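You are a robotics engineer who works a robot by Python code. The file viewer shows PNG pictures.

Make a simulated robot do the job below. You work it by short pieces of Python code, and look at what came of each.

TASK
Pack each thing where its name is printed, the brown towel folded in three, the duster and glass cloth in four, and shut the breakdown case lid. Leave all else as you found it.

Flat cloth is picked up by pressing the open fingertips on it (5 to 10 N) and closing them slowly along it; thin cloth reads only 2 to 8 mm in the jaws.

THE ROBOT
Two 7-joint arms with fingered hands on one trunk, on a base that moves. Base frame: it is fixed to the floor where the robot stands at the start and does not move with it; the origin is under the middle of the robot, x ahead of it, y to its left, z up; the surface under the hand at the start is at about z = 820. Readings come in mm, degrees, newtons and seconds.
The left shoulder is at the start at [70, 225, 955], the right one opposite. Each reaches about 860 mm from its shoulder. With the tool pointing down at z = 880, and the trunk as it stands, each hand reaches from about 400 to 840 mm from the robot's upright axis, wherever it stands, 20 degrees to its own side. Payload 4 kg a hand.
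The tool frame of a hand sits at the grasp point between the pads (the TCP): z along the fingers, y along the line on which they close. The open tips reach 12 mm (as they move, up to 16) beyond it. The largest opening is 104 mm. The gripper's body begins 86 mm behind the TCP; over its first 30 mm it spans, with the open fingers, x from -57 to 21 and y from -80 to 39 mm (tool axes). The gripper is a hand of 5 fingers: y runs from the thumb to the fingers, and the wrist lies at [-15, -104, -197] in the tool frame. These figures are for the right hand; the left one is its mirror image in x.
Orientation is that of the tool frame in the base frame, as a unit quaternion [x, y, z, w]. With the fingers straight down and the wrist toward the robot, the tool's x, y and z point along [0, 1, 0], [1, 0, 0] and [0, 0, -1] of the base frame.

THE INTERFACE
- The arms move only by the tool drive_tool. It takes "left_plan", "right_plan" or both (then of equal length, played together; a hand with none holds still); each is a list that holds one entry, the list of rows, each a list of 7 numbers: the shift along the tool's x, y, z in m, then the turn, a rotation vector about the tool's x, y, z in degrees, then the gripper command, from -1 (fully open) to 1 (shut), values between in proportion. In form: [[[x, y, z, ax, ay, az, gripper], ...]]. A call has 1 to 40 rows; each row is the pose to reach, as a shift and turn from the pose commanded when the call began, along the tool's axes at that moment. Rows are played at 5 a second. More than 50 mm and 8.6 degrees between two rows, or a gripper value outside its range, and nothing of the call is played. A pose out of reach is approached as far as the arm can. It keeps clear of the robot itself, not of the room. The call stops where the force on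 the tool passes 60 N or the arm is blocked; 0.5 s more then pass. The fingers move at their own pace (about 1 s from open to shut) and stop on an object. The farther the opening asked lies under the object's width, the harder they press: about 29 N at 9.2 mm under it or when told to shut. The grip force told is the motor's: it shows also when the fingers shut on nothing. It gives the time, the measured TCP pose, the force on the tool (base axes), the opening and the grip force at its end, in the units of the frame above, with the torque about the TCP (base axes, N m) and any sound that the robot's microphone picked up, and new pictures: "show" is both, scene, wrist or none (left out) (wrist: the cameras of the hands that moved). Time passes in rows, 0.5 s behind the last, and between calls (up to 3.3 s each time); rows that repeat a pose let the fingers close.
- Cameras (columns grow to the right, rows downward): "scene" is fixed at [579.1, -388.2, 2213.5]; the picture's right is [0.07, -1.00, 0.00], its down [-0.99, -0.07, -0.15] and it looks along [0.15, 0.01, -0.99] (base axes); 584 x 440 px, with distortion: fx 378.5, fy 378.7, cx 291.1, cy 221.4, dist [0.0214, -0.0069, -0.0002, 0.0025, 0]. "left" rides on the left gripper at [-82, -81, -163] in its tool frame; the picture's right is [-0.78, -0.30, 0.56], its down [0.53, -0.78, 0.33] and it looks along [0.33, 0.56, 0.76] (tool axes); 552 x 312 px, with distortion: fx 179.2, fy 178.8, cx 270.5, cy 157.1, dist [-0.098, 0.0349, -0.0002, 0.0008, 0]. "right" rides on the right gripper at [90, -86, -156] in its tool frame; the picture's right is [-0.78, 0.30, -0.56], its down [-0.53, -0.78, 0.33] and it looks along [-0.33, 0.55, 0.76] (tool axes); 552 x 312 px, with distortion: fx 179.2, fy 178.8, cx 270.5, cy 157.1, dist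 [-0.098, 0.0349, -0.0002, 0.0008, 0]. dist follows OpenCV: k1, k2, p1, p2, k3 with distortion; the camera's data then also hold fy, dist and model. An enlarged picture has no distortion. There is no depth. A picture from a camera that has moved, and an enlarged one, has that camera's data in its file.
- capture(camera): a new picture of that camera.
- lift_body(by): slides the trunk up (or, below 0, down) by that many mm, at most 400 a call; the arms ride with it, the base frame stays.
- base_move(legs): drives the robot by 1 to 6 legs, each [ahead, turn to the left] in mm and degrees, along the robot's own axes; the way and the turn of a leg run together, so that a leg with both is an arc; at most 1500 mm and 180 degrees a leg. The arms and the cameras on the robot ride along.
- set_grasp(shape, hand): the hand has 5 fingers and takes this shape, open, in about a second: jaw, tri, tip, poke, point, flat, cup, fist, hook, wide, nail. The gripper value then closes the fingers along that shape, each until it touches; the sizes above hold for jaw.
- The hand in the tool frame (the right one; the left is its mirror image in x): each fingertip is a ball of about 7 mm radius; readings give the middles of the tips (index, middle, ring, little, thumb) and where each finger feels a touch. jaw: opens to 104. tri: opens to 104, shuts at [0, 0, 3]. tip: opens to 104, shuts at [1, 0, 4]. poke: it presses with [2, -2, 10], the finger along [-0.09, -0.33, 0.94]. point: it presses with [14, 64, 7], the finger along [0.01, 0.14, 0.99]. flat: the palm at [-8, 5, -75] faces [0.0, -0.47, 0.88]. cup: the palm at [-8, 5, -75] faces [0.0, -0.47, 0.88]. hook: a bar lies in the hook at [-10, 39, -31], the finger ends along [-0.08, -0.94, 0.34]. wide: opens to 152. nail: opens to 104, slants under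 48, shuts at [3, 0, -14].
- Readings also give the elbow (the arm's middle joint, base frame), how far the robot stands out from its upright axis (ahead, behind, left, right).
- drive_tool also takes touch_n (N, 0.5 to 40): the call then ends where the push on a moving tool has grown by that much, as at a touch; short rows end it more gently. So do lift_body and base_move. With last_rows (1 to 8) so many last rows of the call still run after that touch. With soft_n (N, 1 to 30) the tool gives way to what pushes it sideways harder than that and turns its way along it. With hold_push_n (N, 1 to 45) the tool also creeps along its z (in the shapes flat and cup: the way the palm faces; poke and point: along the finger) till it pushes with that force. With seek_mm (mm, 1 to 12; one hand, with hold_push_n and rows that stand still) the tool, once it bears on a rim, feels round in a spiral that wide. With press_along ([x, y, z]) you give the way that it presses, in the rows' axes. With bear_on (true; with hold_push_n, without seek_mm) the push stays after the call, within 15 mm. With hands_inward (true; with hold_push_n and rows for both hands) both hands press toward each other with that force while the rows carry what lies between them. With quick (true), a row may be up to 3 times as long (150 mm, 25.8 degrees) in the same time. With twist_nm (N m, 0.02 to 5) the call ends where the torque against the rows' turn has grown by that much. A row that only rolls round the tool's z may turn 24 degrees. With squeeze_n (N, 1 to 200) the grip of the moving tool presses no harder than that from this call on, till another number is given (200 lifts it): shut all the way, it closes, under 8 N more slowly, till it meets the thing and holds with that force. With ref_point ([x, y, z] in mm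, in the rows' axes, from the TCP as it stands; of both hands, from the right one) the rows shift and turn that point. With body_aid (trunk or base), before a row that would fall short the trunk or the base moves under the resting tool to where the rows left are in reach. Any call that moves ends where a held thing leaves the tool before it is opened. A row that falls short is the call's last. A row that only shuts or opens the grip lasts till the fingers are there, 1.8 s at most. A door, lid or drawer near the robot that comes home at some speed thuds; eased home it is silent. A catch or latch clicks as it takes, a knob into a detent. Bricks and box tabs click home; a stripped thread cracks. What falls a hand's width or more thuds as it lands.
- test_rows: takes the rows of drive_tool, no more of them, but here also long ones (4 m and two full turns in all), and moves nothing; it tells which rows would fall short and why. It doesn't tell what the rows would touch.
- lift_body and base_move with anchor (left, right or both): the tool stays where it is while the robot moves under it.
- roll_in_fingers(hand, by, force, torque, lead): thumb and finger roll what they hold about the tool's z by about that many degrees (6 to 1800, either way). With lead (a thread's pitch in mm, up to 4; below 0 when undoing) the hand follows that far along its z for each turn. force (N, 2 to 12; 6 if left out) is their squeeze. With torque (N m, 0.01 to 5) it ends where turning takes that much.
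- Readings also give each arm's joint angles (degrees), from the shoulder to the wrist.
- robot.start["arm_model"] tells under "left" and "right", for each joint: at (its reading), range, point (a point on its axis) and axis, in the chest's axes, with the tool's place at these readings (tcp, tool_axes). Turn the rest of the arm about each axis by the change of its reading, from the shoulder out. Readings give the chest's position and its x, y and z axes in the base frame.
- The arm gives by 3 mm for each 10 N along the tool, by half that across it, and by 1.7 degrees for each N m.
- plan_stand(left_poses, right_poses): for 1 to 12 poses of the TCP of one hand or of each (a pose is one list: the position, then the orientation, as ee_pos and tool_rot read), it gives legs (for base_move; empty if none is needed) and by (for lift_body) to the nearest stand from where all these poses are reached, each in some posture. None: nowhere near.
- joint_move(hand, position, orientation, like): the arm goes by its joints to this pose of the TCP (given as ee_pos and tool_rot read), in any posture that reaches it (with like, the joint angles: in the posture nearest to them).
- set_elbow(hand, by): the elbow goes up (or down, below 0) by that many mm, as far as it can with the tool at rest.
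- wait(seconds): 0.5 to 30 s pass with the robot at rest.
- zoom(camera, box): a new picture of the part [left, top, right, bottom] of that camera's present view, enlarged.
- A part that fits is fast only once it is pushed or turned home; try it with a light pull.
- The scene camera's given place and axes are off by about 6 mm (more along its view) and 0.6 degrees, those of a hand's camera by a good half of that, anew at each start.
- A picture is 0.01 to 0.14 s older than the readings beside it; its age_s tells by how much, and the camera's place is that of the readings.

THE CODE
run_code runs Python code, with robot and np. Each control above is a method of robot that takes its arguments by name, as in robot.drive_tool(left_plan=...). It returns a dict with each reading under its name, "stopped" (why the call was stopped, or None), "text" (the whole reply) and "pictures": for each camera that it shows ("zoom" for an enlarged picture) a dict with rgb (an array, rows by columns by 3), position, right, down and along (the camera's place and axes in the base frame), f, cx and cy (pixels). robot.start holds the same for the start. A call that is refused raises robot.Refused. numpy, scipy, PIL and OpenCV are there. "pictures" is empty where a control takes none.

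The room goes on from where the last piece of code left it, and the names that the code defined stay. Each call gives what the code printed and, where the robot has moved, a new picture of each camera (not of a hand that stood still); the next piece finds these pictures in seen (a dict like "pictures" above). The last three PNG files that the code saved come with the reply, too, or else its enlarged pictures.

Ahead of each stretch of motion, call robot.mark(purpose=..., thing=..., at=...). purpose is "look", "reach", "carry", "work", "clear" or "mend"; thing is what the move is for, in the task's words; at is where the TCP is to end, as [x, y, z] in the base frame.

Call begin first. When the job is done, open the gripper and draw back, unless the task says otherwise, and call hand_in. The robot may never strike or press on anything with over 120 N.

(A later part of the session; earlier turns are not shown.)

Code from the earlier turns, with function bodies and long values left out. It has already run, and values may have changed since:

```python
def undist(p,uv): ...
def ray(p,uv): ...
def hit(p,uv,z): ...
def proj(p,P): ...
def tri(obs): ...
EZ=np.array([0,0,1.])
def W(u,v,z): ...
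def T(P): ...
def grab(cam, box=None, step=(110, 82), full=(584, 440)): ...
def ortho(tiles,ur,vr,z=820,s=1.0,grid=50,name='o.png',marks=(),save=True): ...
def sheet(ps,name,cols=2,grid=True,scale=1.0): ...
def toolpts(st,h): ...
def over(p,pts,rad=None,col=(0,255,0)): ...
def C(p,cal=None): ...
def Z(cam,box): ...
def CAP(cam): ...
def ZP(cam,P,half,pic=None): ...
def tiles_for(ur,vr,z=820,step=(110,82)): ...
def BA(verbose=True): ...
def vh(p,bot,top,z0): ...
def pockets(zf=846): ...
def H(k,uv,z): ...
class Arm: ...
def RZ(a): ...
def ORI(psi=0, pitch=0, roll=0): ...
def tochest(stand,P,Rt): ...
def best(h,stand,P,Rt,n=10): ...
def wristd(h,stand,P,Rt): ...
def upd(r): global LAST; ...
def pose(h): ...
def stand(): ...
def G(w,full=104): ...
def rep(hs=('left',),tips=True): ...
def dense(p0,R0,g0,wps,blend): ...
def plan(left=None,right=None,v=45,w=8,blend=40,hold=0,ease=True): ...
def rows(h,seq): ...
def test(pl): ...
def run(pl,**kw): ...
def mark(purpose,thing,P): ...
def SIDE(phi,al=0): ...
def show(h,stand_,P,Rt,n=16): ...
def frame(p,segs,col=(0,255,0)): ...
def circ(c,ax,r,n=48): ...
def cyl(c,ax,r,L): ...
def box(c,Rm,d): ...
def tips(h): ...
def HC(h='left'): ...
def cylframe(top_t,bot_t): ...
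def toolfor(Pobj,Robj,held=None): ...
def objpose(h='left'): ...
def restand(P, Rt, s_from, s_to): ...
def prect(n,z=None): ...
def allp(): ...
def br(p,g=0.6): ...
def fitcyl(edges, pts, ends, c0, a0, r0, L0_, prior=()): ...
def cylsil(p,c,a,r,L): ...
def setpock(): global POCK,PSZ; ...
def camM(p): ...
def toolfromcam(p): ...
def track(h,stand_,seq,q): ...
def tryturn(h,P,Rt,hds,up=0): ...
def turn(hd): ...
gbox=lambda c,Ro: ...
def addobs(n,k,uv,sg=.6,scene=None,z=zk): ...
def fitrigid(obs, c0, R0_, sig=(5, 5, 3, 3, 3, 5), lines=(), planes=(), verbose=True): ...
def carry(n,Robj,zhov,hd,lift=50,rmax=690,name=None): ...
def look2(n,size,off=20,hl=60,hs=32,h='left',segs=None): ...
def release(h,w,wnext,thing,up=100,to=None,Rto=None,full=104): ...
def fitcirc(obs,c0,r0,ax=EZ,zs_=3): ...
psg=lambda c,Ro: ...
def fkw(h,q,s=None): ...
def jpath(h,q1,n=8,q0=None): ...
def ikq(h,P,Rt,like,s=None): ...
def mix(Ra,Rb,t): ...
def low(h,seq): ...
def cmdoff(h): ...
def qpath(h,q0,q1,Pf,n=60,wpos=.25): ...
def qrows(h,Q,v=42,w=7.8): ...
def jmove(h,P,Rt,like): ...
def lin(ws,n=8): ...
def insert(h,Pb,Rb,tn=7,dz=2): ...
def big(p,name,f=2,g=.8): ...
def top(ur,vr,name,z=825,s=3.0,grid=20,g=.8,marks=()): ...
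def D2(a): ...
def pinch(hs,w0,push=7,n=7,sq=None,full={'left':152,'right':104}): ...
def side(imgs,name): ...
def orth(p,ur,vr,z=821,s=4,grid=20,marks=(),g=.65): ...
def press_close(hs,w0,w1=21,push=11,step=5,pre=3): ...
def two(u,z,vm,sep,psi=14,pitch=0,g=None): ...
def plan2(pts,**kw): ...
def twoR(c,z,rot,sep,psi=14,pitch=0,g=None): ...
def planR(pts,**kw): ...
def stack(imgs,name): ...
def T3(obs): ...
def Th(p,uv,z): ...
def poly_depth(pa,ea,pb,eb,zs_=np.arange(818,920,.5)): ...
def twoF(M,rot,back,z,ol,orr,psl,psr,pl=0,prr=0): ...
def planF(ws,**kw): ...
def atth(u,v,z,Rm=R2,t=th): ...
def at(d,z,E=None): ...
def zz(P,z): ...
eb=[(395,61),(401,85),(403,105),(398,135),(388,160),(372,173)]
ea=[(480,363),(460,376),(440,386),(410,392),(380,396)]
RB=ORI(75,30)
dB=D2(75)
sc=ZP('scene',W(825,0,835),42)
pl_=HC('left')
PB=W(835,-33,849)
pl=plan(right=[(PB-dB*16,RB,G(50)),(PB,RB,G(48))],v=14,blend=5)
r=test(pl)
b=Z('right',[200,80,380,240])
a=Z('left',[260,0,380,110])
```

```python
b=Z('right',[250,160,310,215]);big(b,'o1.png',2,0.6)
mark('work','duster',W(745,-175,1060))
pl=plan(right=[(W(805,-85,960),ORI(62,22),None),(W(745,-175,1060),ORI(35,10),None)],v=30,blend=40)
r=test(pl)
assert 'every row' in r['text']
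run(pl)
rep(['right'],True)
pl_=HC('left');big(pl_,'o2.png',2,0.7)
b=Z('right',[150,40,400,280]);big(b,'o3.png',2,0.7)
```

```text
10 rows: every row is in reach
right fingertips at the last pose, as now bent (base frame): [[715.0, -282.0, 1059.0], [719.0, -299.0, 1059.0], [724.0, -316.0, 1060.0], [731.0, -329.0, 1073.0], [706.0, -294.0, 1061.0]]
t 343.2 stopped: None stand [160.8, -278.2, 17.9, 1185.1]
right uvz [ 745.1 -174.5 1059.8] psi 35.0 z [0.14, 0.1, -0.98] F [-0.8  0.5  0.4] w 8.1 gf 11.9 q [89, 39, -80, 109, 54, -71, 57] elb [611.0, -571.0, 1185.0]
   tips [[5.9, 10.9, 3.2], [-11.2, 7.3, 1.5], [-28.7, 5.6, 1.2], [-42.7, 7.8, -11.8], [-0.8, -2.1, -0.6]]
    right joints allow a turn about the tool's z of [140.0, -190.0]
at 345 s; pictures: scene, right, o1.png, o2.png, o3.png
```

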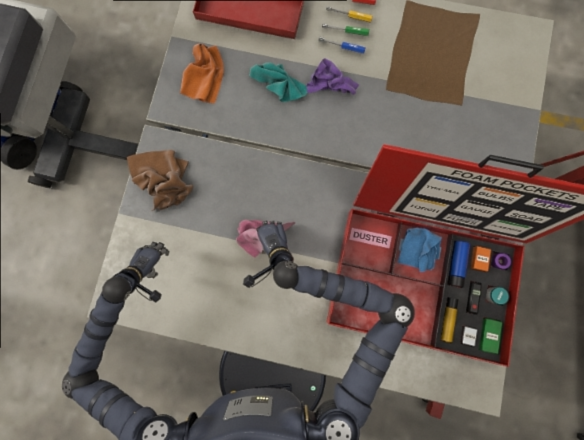

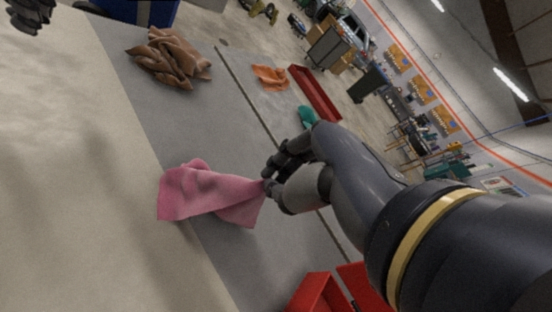

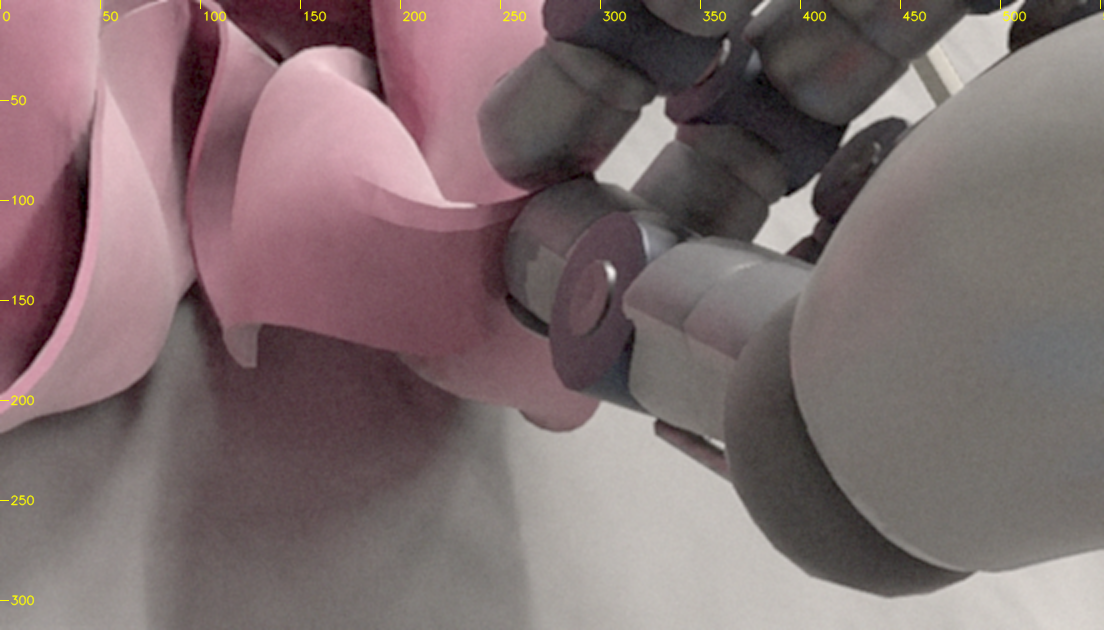

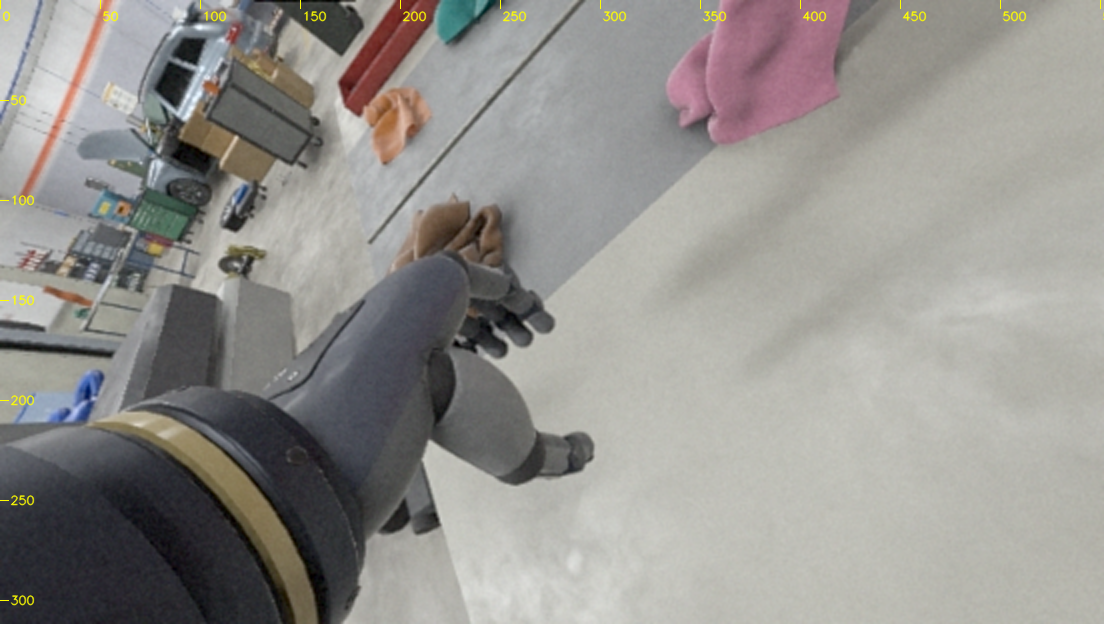

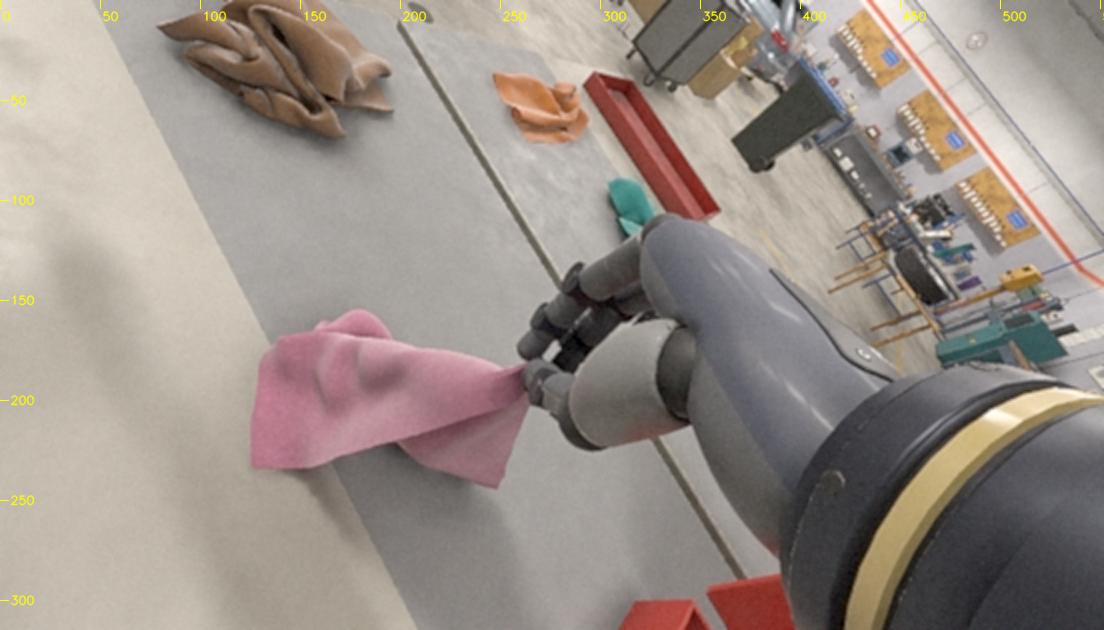

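```python
g=Z('right',[245,160,300,215]);big(g,'o1.png',2,0.6)
b=Z('right',[140,140,290,250]);big(b,'o2.png',2,0.7)
a=Z('left',[325,0,445,85]);big(a,'o3.png',2,0.7)
sc=ZP('scene',W(735,-150,860),42)
```

```text
at 352 s; pictures: o1.png, o2.png, o3.png
```

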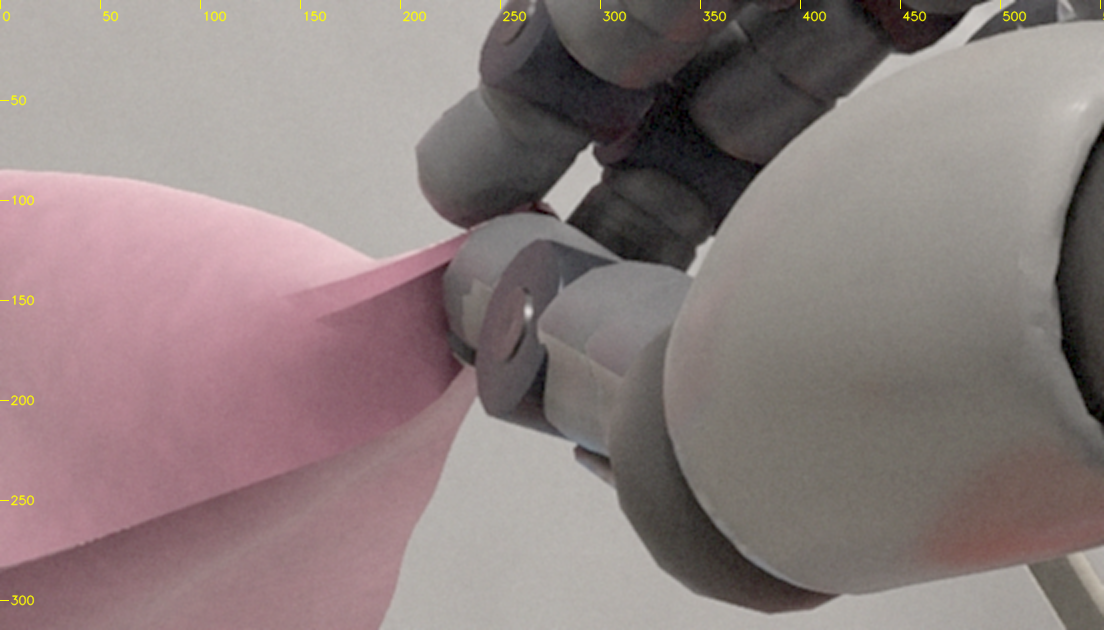

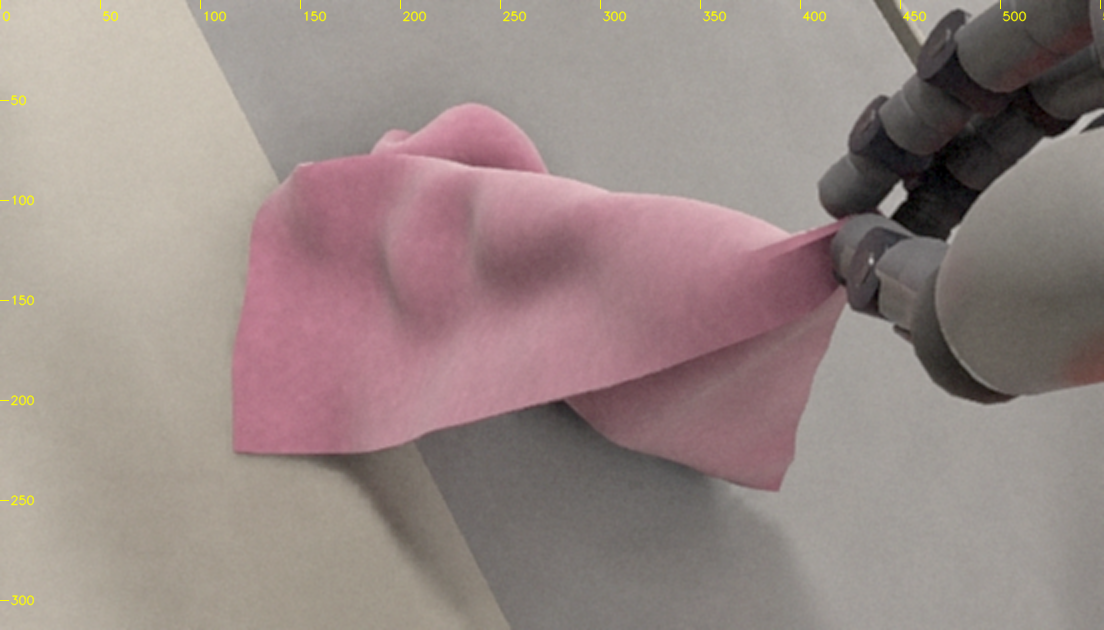

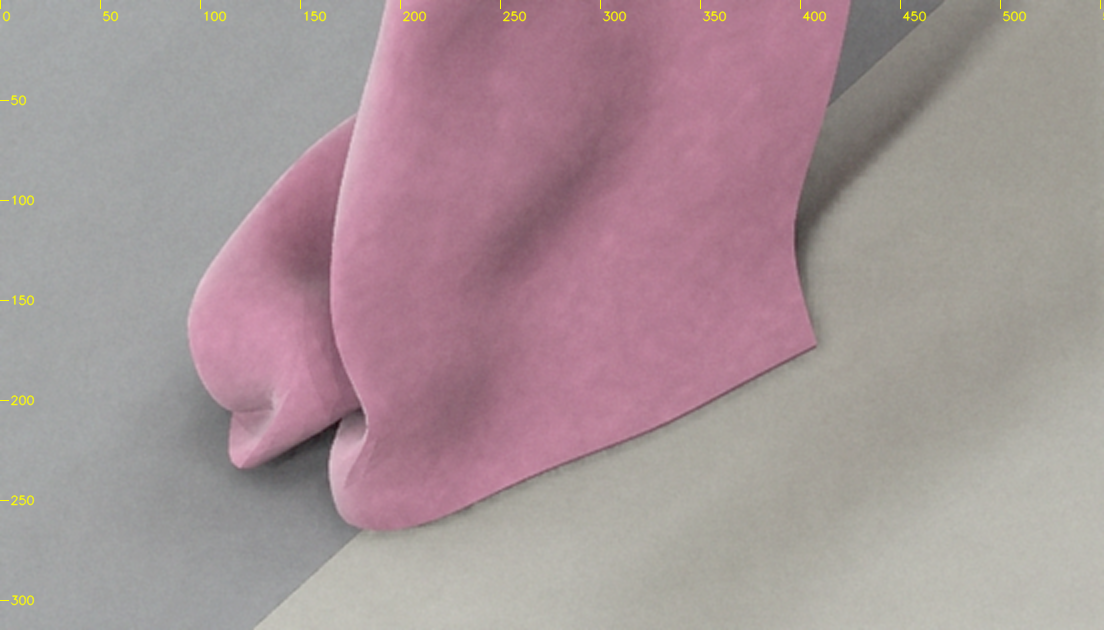

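```python
big(sc,'o1.png',2,0.8)
top((640,860),(-280,-40),'o2.png',z=824,s=4)
```

```text
at 355 s; pictures: o1.png, o2.png
```

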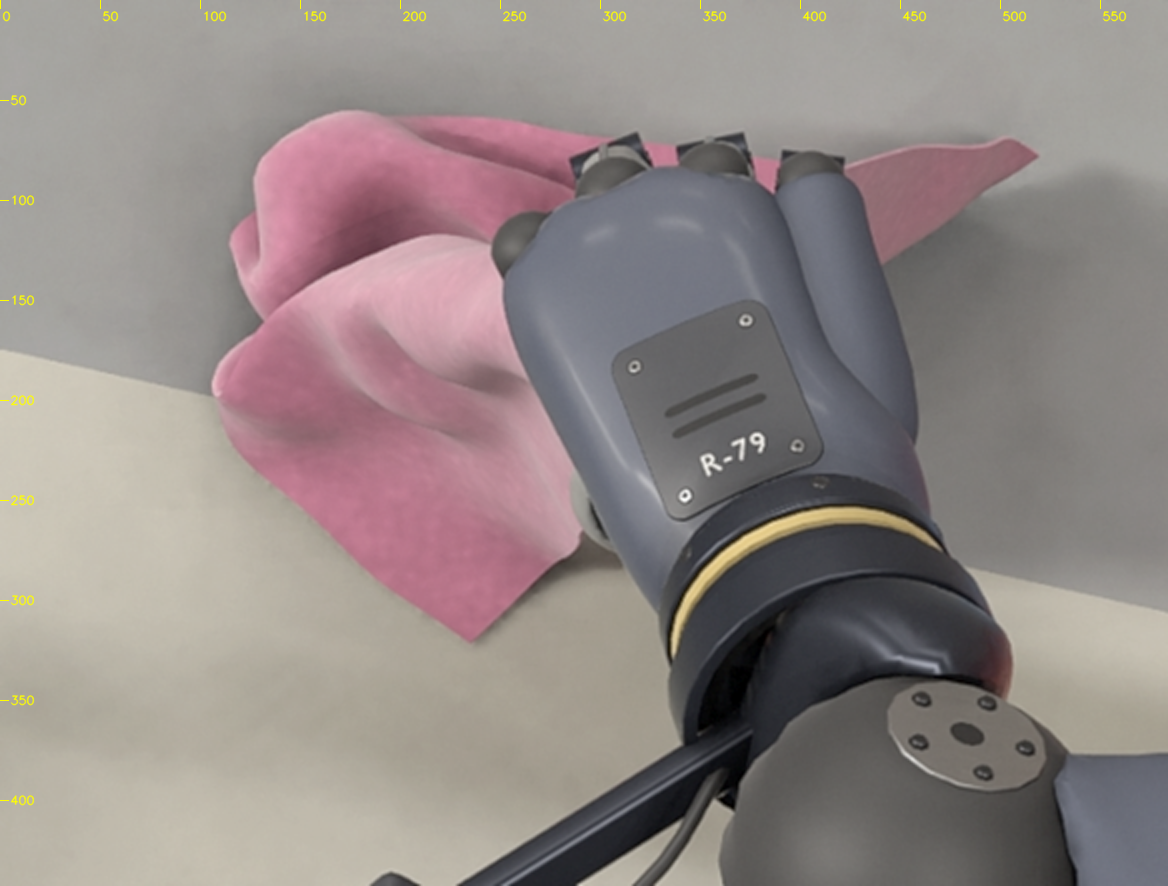

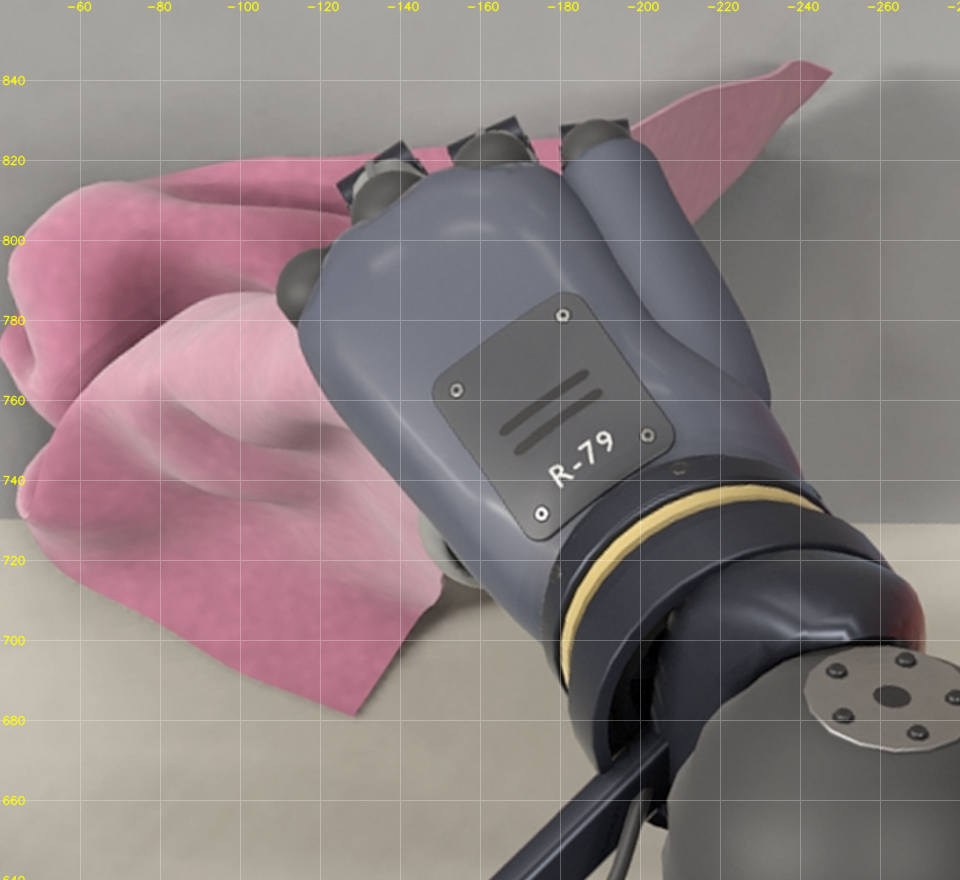

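```python
mark('reach','duster',W(690,-122,885))
pl=plan(right=[(W(775,-235,1020),ORI(20,10),None),(W(785,-280,975),ORI(8,12),None)],
        left=[(W(640,0,935),ORI(0,0),G(46,152)),(W(684,-120,885),ORI(8,1),G(46,152))],v=36,blend=40)
r=test(pl)
assert 'every row' in r['text']
run(pl)
rep(['left','right'],True)
pl_=HC('left');pr=HC('right')
a=Z('left',[220,80,420,280]);big(a,'o1.png',2,0.7)
big(pr,'o2.png',2,0.7)
top((640,900),(-340,-20),'o3.png',z=824,s=3.3)
```

```text
10 rows: every row is in reach
left fingertips at the last pose, as now bent (base frame): [[693.0, -236.0, 882.0], [693.0, -219.0, 882.0], [693.0, -202.0, 886.0], [696.0, -188.0, 898.0], [618.0, -229.0, 882.0]]
right fingertips at the last pose, as now bent (base frame): [[740.0, -398.0, 974.0], [735.0, -414.0, 974.0], [732.0, -431.0, 975.0], [731.0, -445.0, 988.0], [727.0, -405.0, 975.0]]
t 358.1 stopped: None stand [160.8, -278.4, 17.9, 1184.9]
left uvz [ 684.  -120.   884.9] psi 8.2 z [0.01, -0.0, -1.0] F [ 0.6 -0.5  2.6] w 46.2 gf 0.1 q [49, 14, -59, 101, 20, -89, 53] elb [376.0, 96.0, 979.0]
   tips [[-5.9, 30.7, 3.7], [11.3, 30.1, 4.6], [27.8, 31.6, -0.1], [42.8, 33.3, -12.2], [0.2, -31.1, 3.6]]
right uvz [ 784.5 -280.8  975.3] psi 7.8 z [0.2, 0.02, -0.98] F [-0.2 -1.   1.1] w 2.5 gf 12.6 q [80, 48, -85, 114, 35, -80, 80] elb [589.0, -620.0, 1148.0]
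   tips [[6.2, 9.7, 4.1], [-10.0, 4.9, 3.2], [-28.4, 2.9, 0.5], [-42.2, 5.0, -11.5], [-1.7, -1.7, 0.0]]
    left joints allow a turn about the tool's z of [180.0, -130.0]
    right joints allow a turn about the tool's z of [110.0, -220.0]
at 363 s; pictures: scene, right, left, o1.png, o2.png, o3.png
```

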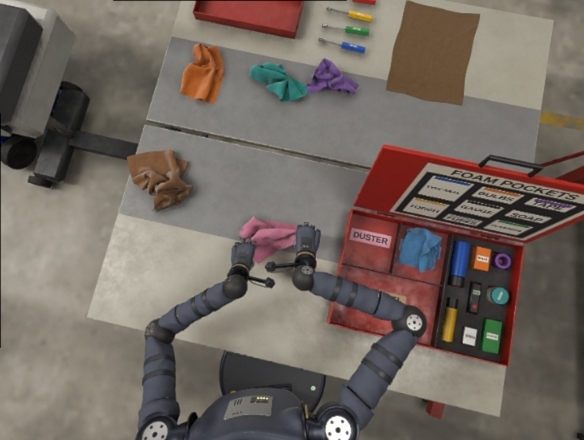

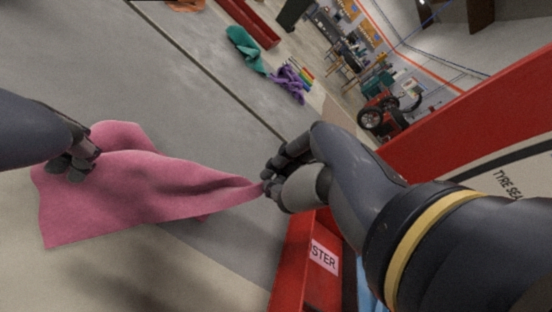

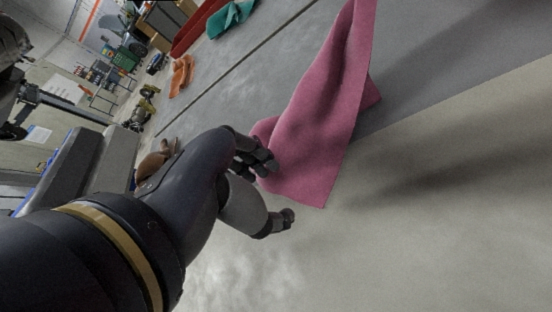

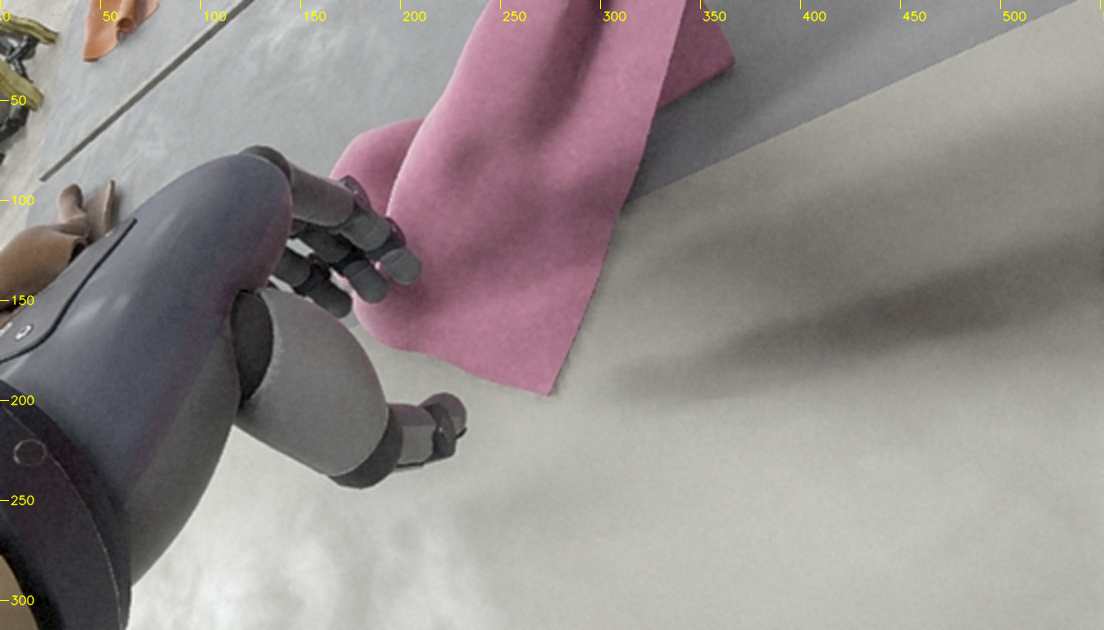

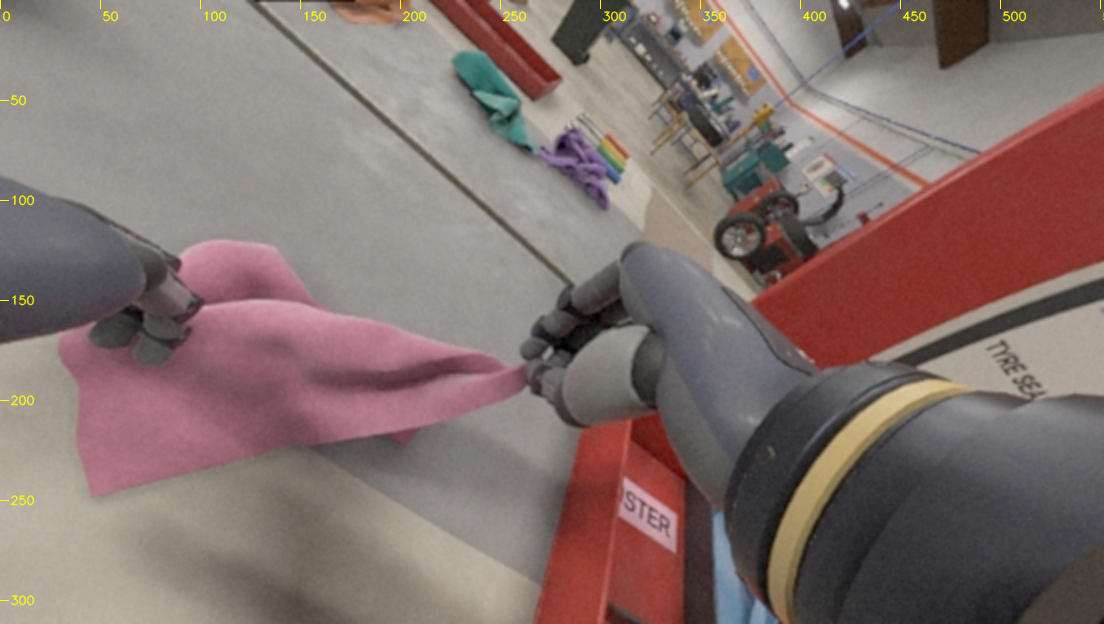

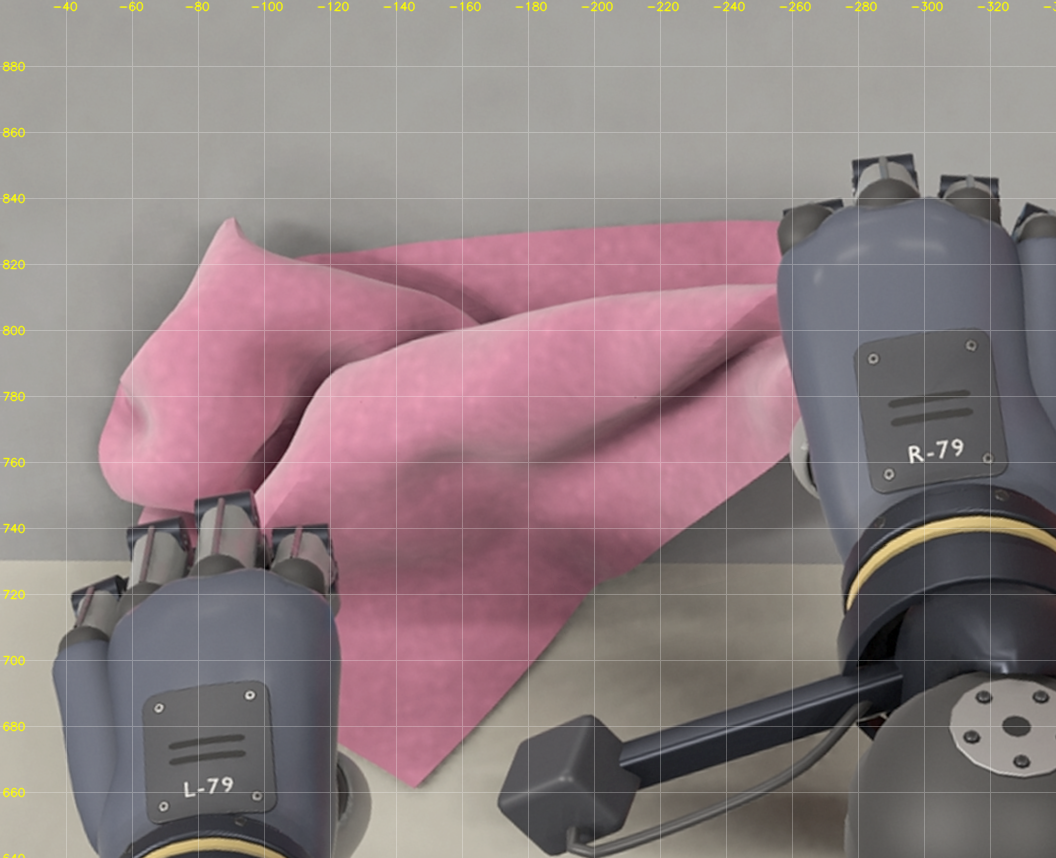

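```python
RL=ORI(-8,0.5);dL=D2(-8)
PL=W(668,-134,0)+dL*15.5
mark('reach','duster',zz(PL,833))
pl=plan(left=[(zz(PL,858),RL,G(34,152)),(zz(PL,836),RL,G(34,152))],v=[28,15],blend=10)
run(pl)
a0=Z('left',[230,130,340,240])
r=press_close(['left'],34,16,push=9,step=4.5,pre=3)
rep(['left'],True)
a1=Z('left',[230,130,340,240])
p,Rm=pose('left')
pl={'left':[(p+EZ*1,Rm,G(10,152)),(p+EZ*3,Rm,G(4,152)),(p+EZ*7,Rm,1.0),(p+EZ*12,Rm,1.0),(p+EZ*26,Rm,1.0),(p+EZ*45,Rm,1.0),(p+EZ*58,Rm,1.0)]}
r=run(pl,squeeze_n=12)
rep(['left','right'],True)
a2=Z('left',[230,130,340,240]);b2=Z('right',[235,150,315,215])
sheet([a0,a1,a2,b2],'o1.png',cols=2)
```

```text
t 369.1 stopped: None stand [160.3, -278.6, 17.9, 1184.9]
left uvz [ 684.6 -136.9  831.1] psi -8.2 z [0.02, -0.0, -1.0] F [ 1.2 -1.   8.7] w 14.3 gf 2.4 q [46, 17, -62, 97, 25, -73, 39] elb [359.0, 103.0, 966.0]
   tips [[-6.1, 11.2, 2.9], [11.4, 13.4, 3.5], [29.1, 11.3, -0.5], [42.6, 13.0, -11.9], [-1.1, -8.5, 1.2]]
    left_mean force [1.84, -1.3, 6.54]
    right_mean force [-0.96, 0.34, 0.44]
    left joints allow a turn about the tool's z of [140.0, -80.0]
t 371.9 stopped: None stand [160.9, -278.5, 17.9, 1184.9]
left uvz [ 684.5 -136.2  884.6] psi -8.2 z [0.01, -0.0, -1.0] F [ 1.  -0.3 -0.4] w 9.9 gf 11.9 q [50, 16, -59, 101, 29, -81, 38] elb [375.0, 106.0, 984.0]
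   tips [[-6.2, 8.9, 3.6], [11.1, 11.1, 3.3], [28.4, 6.7, -0.7], [42.2, 8.9, -12.1], [-1.4, -5.1, 0.9]]
right uvz [ 785.3 -280.5  975.8] psi 7.9 z [0.2, 0.03, -0.98] F [-0.8  0.6  0.2] w 2.5 gf 11.8 q [80, 48, -85, 114, 35, -80, 80] elb [590.0, -620.0, 1148.0]
   tips [[6.1, 8.3, 4.4], [-10.0, 4.9, 3.2], [-28.4, 2.9, 0.5], [-42.2, 5.0, -11.5], [-1.7, -1.7, 0.0]]
    left joints allow a turn about the tool's z of [150.0, -60.0]
at 372 s; pictures: scene, left, o1.png
```

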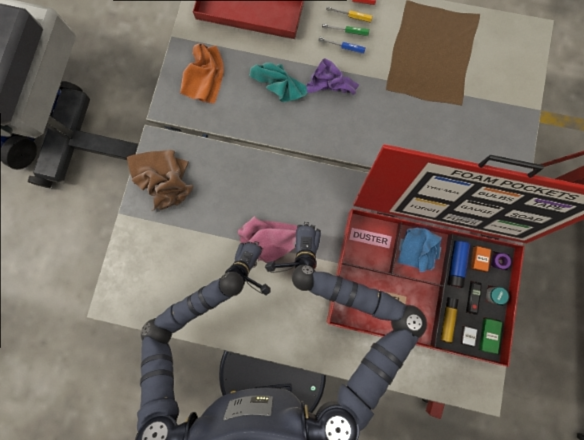

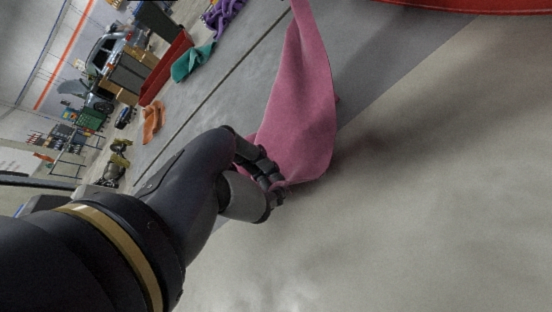

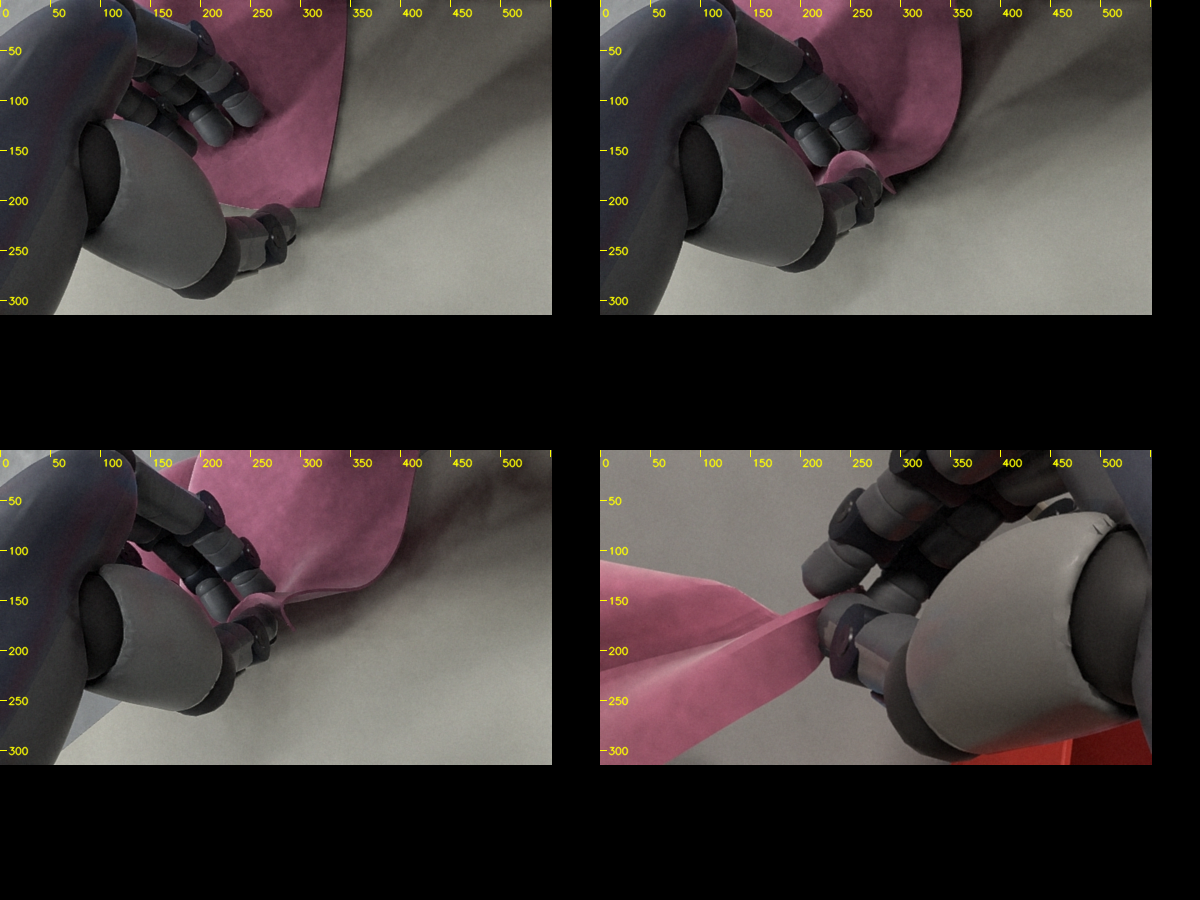

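```python
ws=[twoR((742,-212),1030,12,200,14,10),twoR((785,-236),1135,-25,232,13,18)]
mark('work','duster',ws[-1][1][0])
pl=planF(ws,v=30,blend=40)
r=test(pl)
assert 'every row' in r['text']
run(pl)
rep(['left','right'],True)
pl_=HC('left');pr=HC('right')
big(pl_,'o1.png',2,0.7);big(pr,'o2.png',2,0.7)
sc=ZP('scene',W(790,-238,980),70);big(sc,'o3.png',2,0.8)
```

```text
12 rows: every row is in reach
left fingertips at the last pose, as now bent (base frame): [[803.0, -276.0, 1135.0], [817.0, -266.0, 1136.0], [826.0, -251.0, 1138.0], [835.0, -240.0, 1150.0], [798.0, -262.0, 1133.0]]
right fingertips at the last pose, as now bent (base frame): [[682.0, -453.0, 1134.0], [673.0, -467.0, 1133.0], [664.0, -482.0, 1135.0], [657.0, -495.0, 1148.0], [668.0, -456.0, 1134.0]]
t 374.9 stopped: None stand [161.0, -278.3, 17.9, 1185.4]
left uvz [ 834.4 -131.5 1134.9] psi -38.0 z [0.24, -0.19, -0.95] F [ 0.5 -1.8  2.7] w 9.9 gf 11.8 q [78, 4, -42, 62, 65, -70, -14] elb [465.0, 68.0, 1133.0]
   tips [[-4.9, 10.0, 2.8], [11.1, 11.1, 3.3], [28.4, 6.7, -0.7], [42.2, 8.9, -12.1], [-1.4, -5.1, 0.9]]
right uvz [ 735.5 -340.9 1134.9] psi -11.8 z [0.3, -0.07, -0.95] F [-0.5  0.5 -0.3] w 2.5 gf 12.3 q [100, 49, -80, 125, 49, -110, 91] elb [585.0, -627.0, 1229.0]
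   tips [[6.1, 8.3, 4.4], [-10.1, 6.6, 2.6], [-28.4, 2.9, 0.5], [-42.2, 5.0, -11.5], [-1.7, -1.7, 0.0]]
    left joints allow a turn about the tool's z of [40.0, -110.0]
    right joints allow a turn about the tool's z of [80.0, -250.0]
at 378 s; pictures: scene, right, left, o1.png, o2.png, o3.png
```

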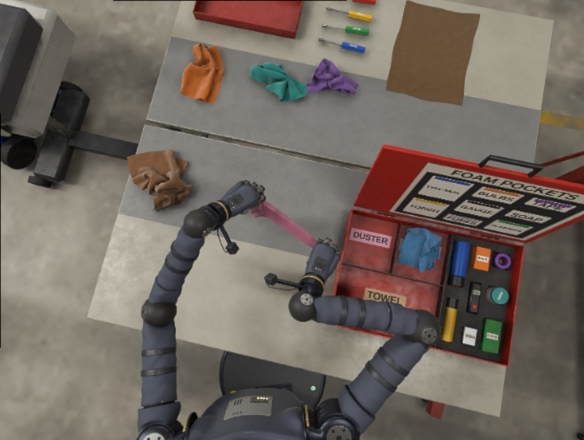

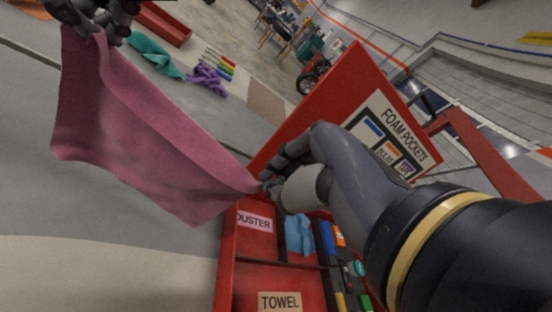

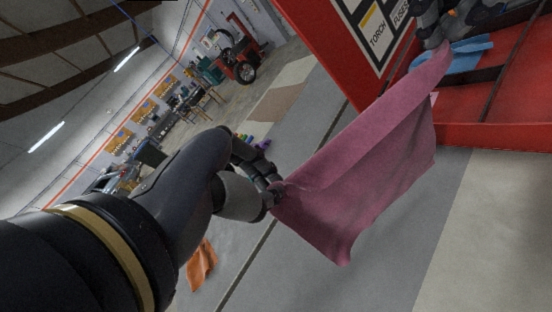

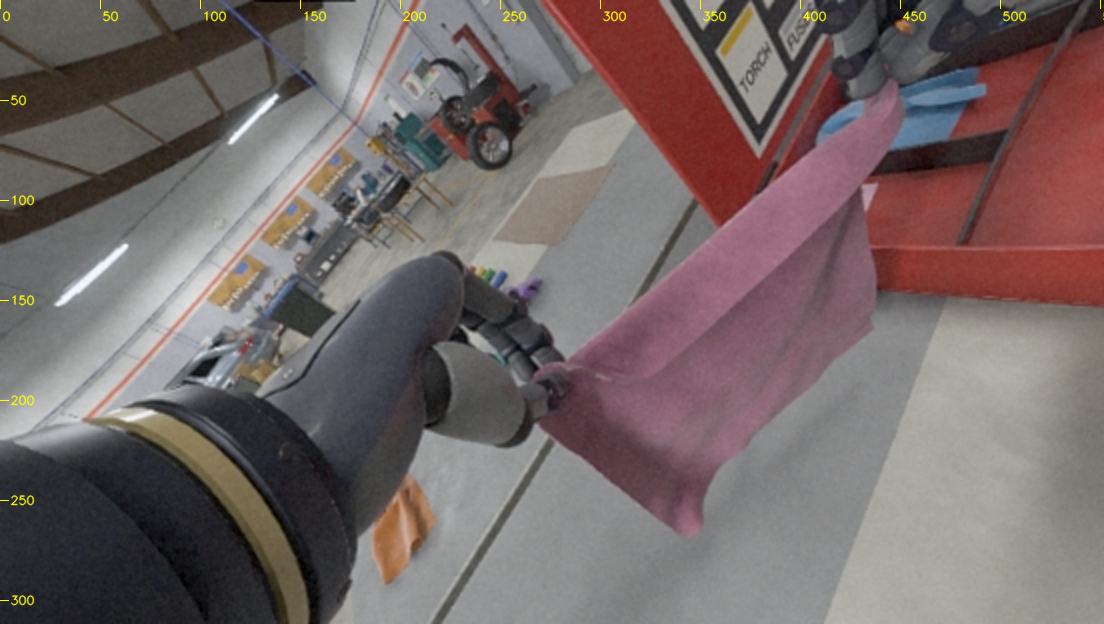

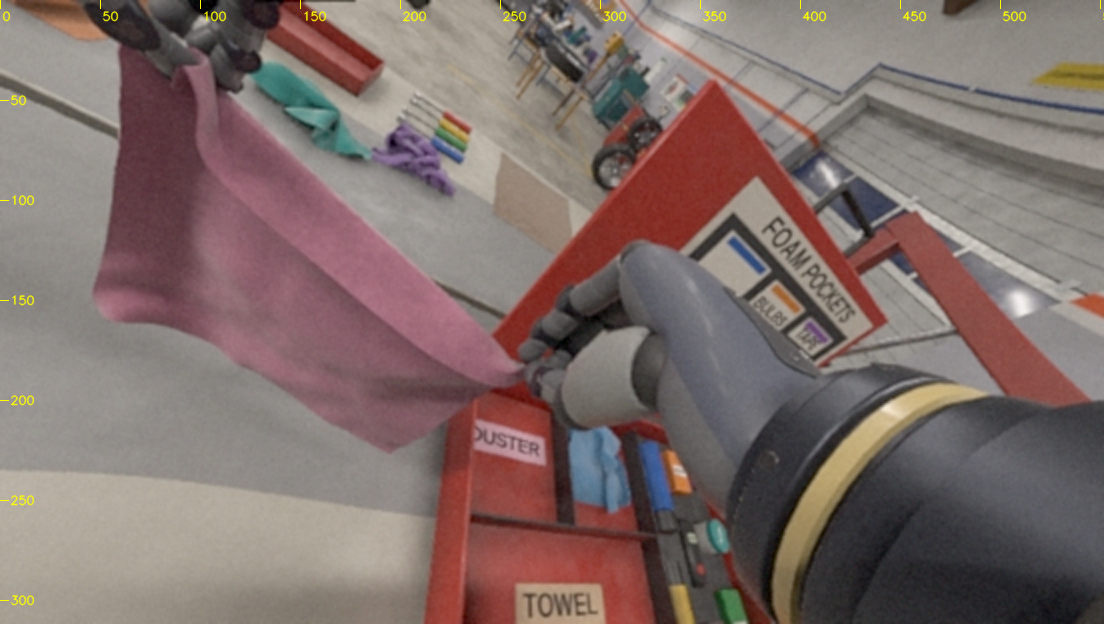

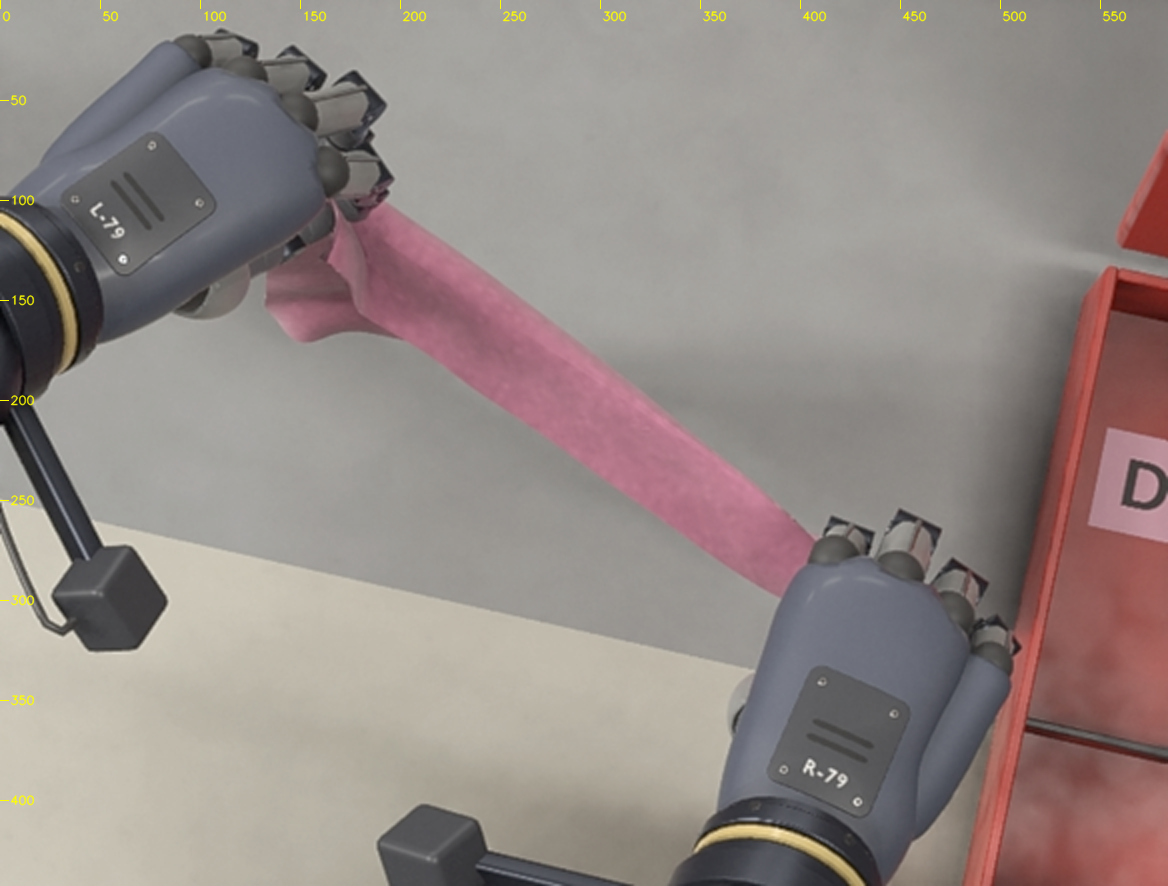

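```python
a=Z('left',[300,200,390,285]);b=Z('right',[25,115,115,190])
sheet([a,b,Z('left',[390,110,470,190]),Z('right',[150,180,240,245])],'o1.png',cols=2)
print(T3([(pl_,(436,164)),(pr,(195,225))]))
print(T3([(pl_,(346,267)),(pr,(51,157))]))
print(T3([(pl_,(380,138)),(pr,(175,138))]))
```

```text
(array([ 761.8, -338.1,  902.7]), array([4.2, 4.2]))
(array([819.9, -94.6, 900.9]), array([0.2, 0.2]))
(array([ 770.8, -237.6, 1105.1]), array([1.9, 1.9]))
at 378 s; pictures: o1.png
```

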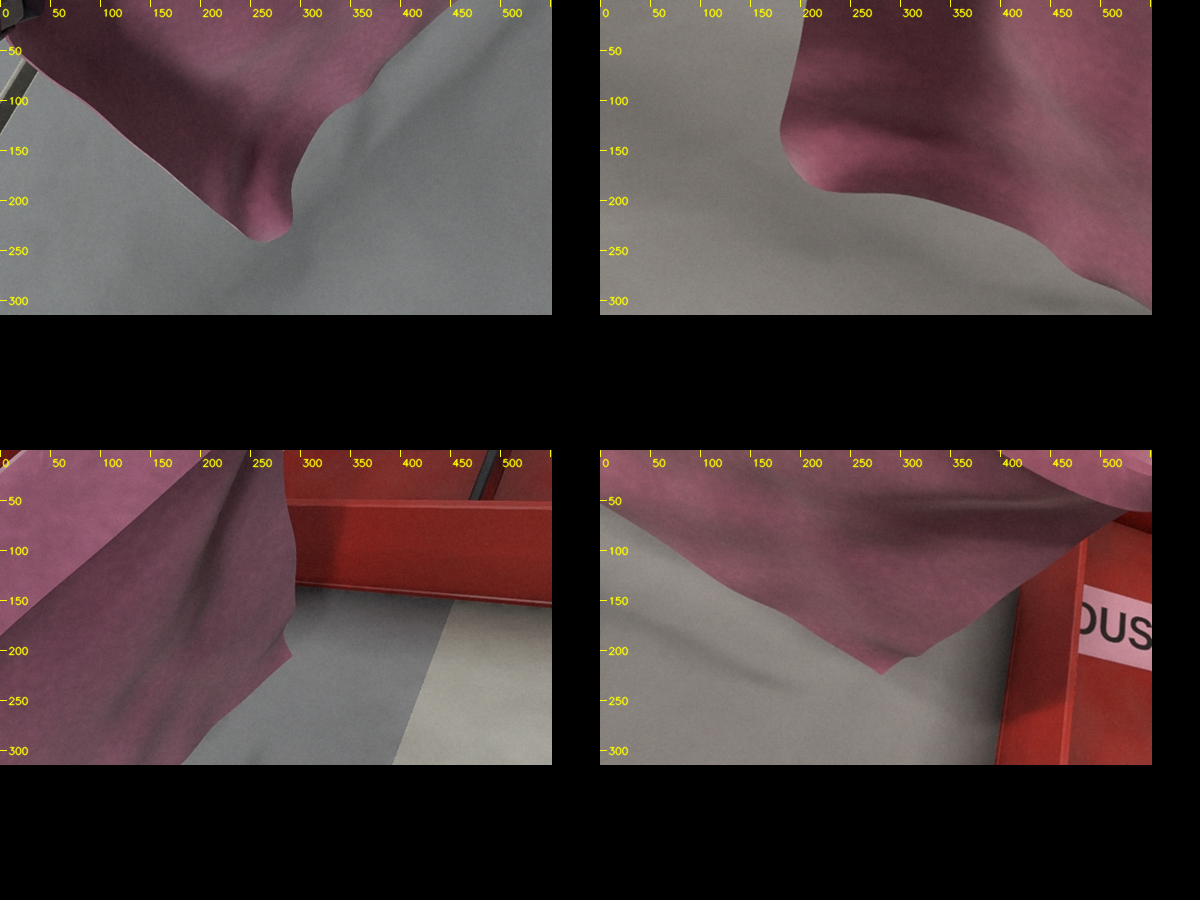

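```python
rot=-25;n_=np.array([np.cos(np.radians(rot)),np.sin(np.radians(rot))]);c0=np.array([785,-236.])
ws=[twoR(c0-n_*s,z,rot,236,13,pt) for s,z,pt in [(-2,1088,18),(45,1052,14),(130,990,4),(208,918,-8)]]
mark('work','duster',ws[-1][1][0])
pl=planF(ws,v=26,blend=30)
r=test(pl)
assert 'every row' in r['text']
run(pl)
rep(['left','right'],True)
pl_=HC('left');pr=HC('right')
big(pl_,'o1.png',2,0.7);big(pr,'o2.png',2,0.7)
top((500,860),(-400,20),'o3.png',z=823,s=2.6)
```

```text
14 rows: every row is in reach
left fingertips at the last pose, as now bent (base frame): [[633.0, -156.0, 914.0], [646.0, -146.0, 913.0], [656.0, -131.0, 917.0], [669.0, -123.0, 929.0], [627.0, -142.0, 918.0]]
right fingertips at the last pose, as now bent (base frame): [[509.0, -337.0, 913.0], [500.0, -350.0, 914.0], [491.0, -366.0, 917.0], [489.0, -381.0, 929.0], [496.0, -340.0, 918.0]]
t 381.9 stopped: None stand [161.0, -278.3, 17.9, 1186.5]
left uvz [646.3 -41.3 918.1] psi -37.9 z [-0.11, 0.09, -0.99] F [ 1.  -1.8  3.4] w 7.8 gf 11.9 q [53, 29, -50, 100, 61, -83, -2] elb [348.0, 170.0, 1019.0]
   tips [[-5.4, 8.0, 2.9], [11.1, 11.1, 3.3], [27.5, 5.9, -0.5], [43.4, 8.4, -12.2], [-1.4, -5.1, 0.9]]
right uvz [ 546.9 -254.3  918.2] psi -12.2 z [-0.13, 0.03, -0.99] F [-0.3  0.7 -0.5] w 2.5 gf 12.4 q [93, 29, -106, 135, 61, -99, 137] elb [624.0, -515.0, 1194.0]
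   tips [[6.1, 8.3, 4.4], [-10.1, 6.6, 2.6], [-28.4, 2.9, 0.5], [-42.2, 5.0, -11.5], [-1.7, -1.7, 0.0]]
    left joints allow a turn about the tool's z of [160.0, -170.0]
    right joints allow a turn about the tool's z of [40.0, -90.0]
at 382 s; pictures: scene, right, left, o1.png, o2.png, o3.png
```

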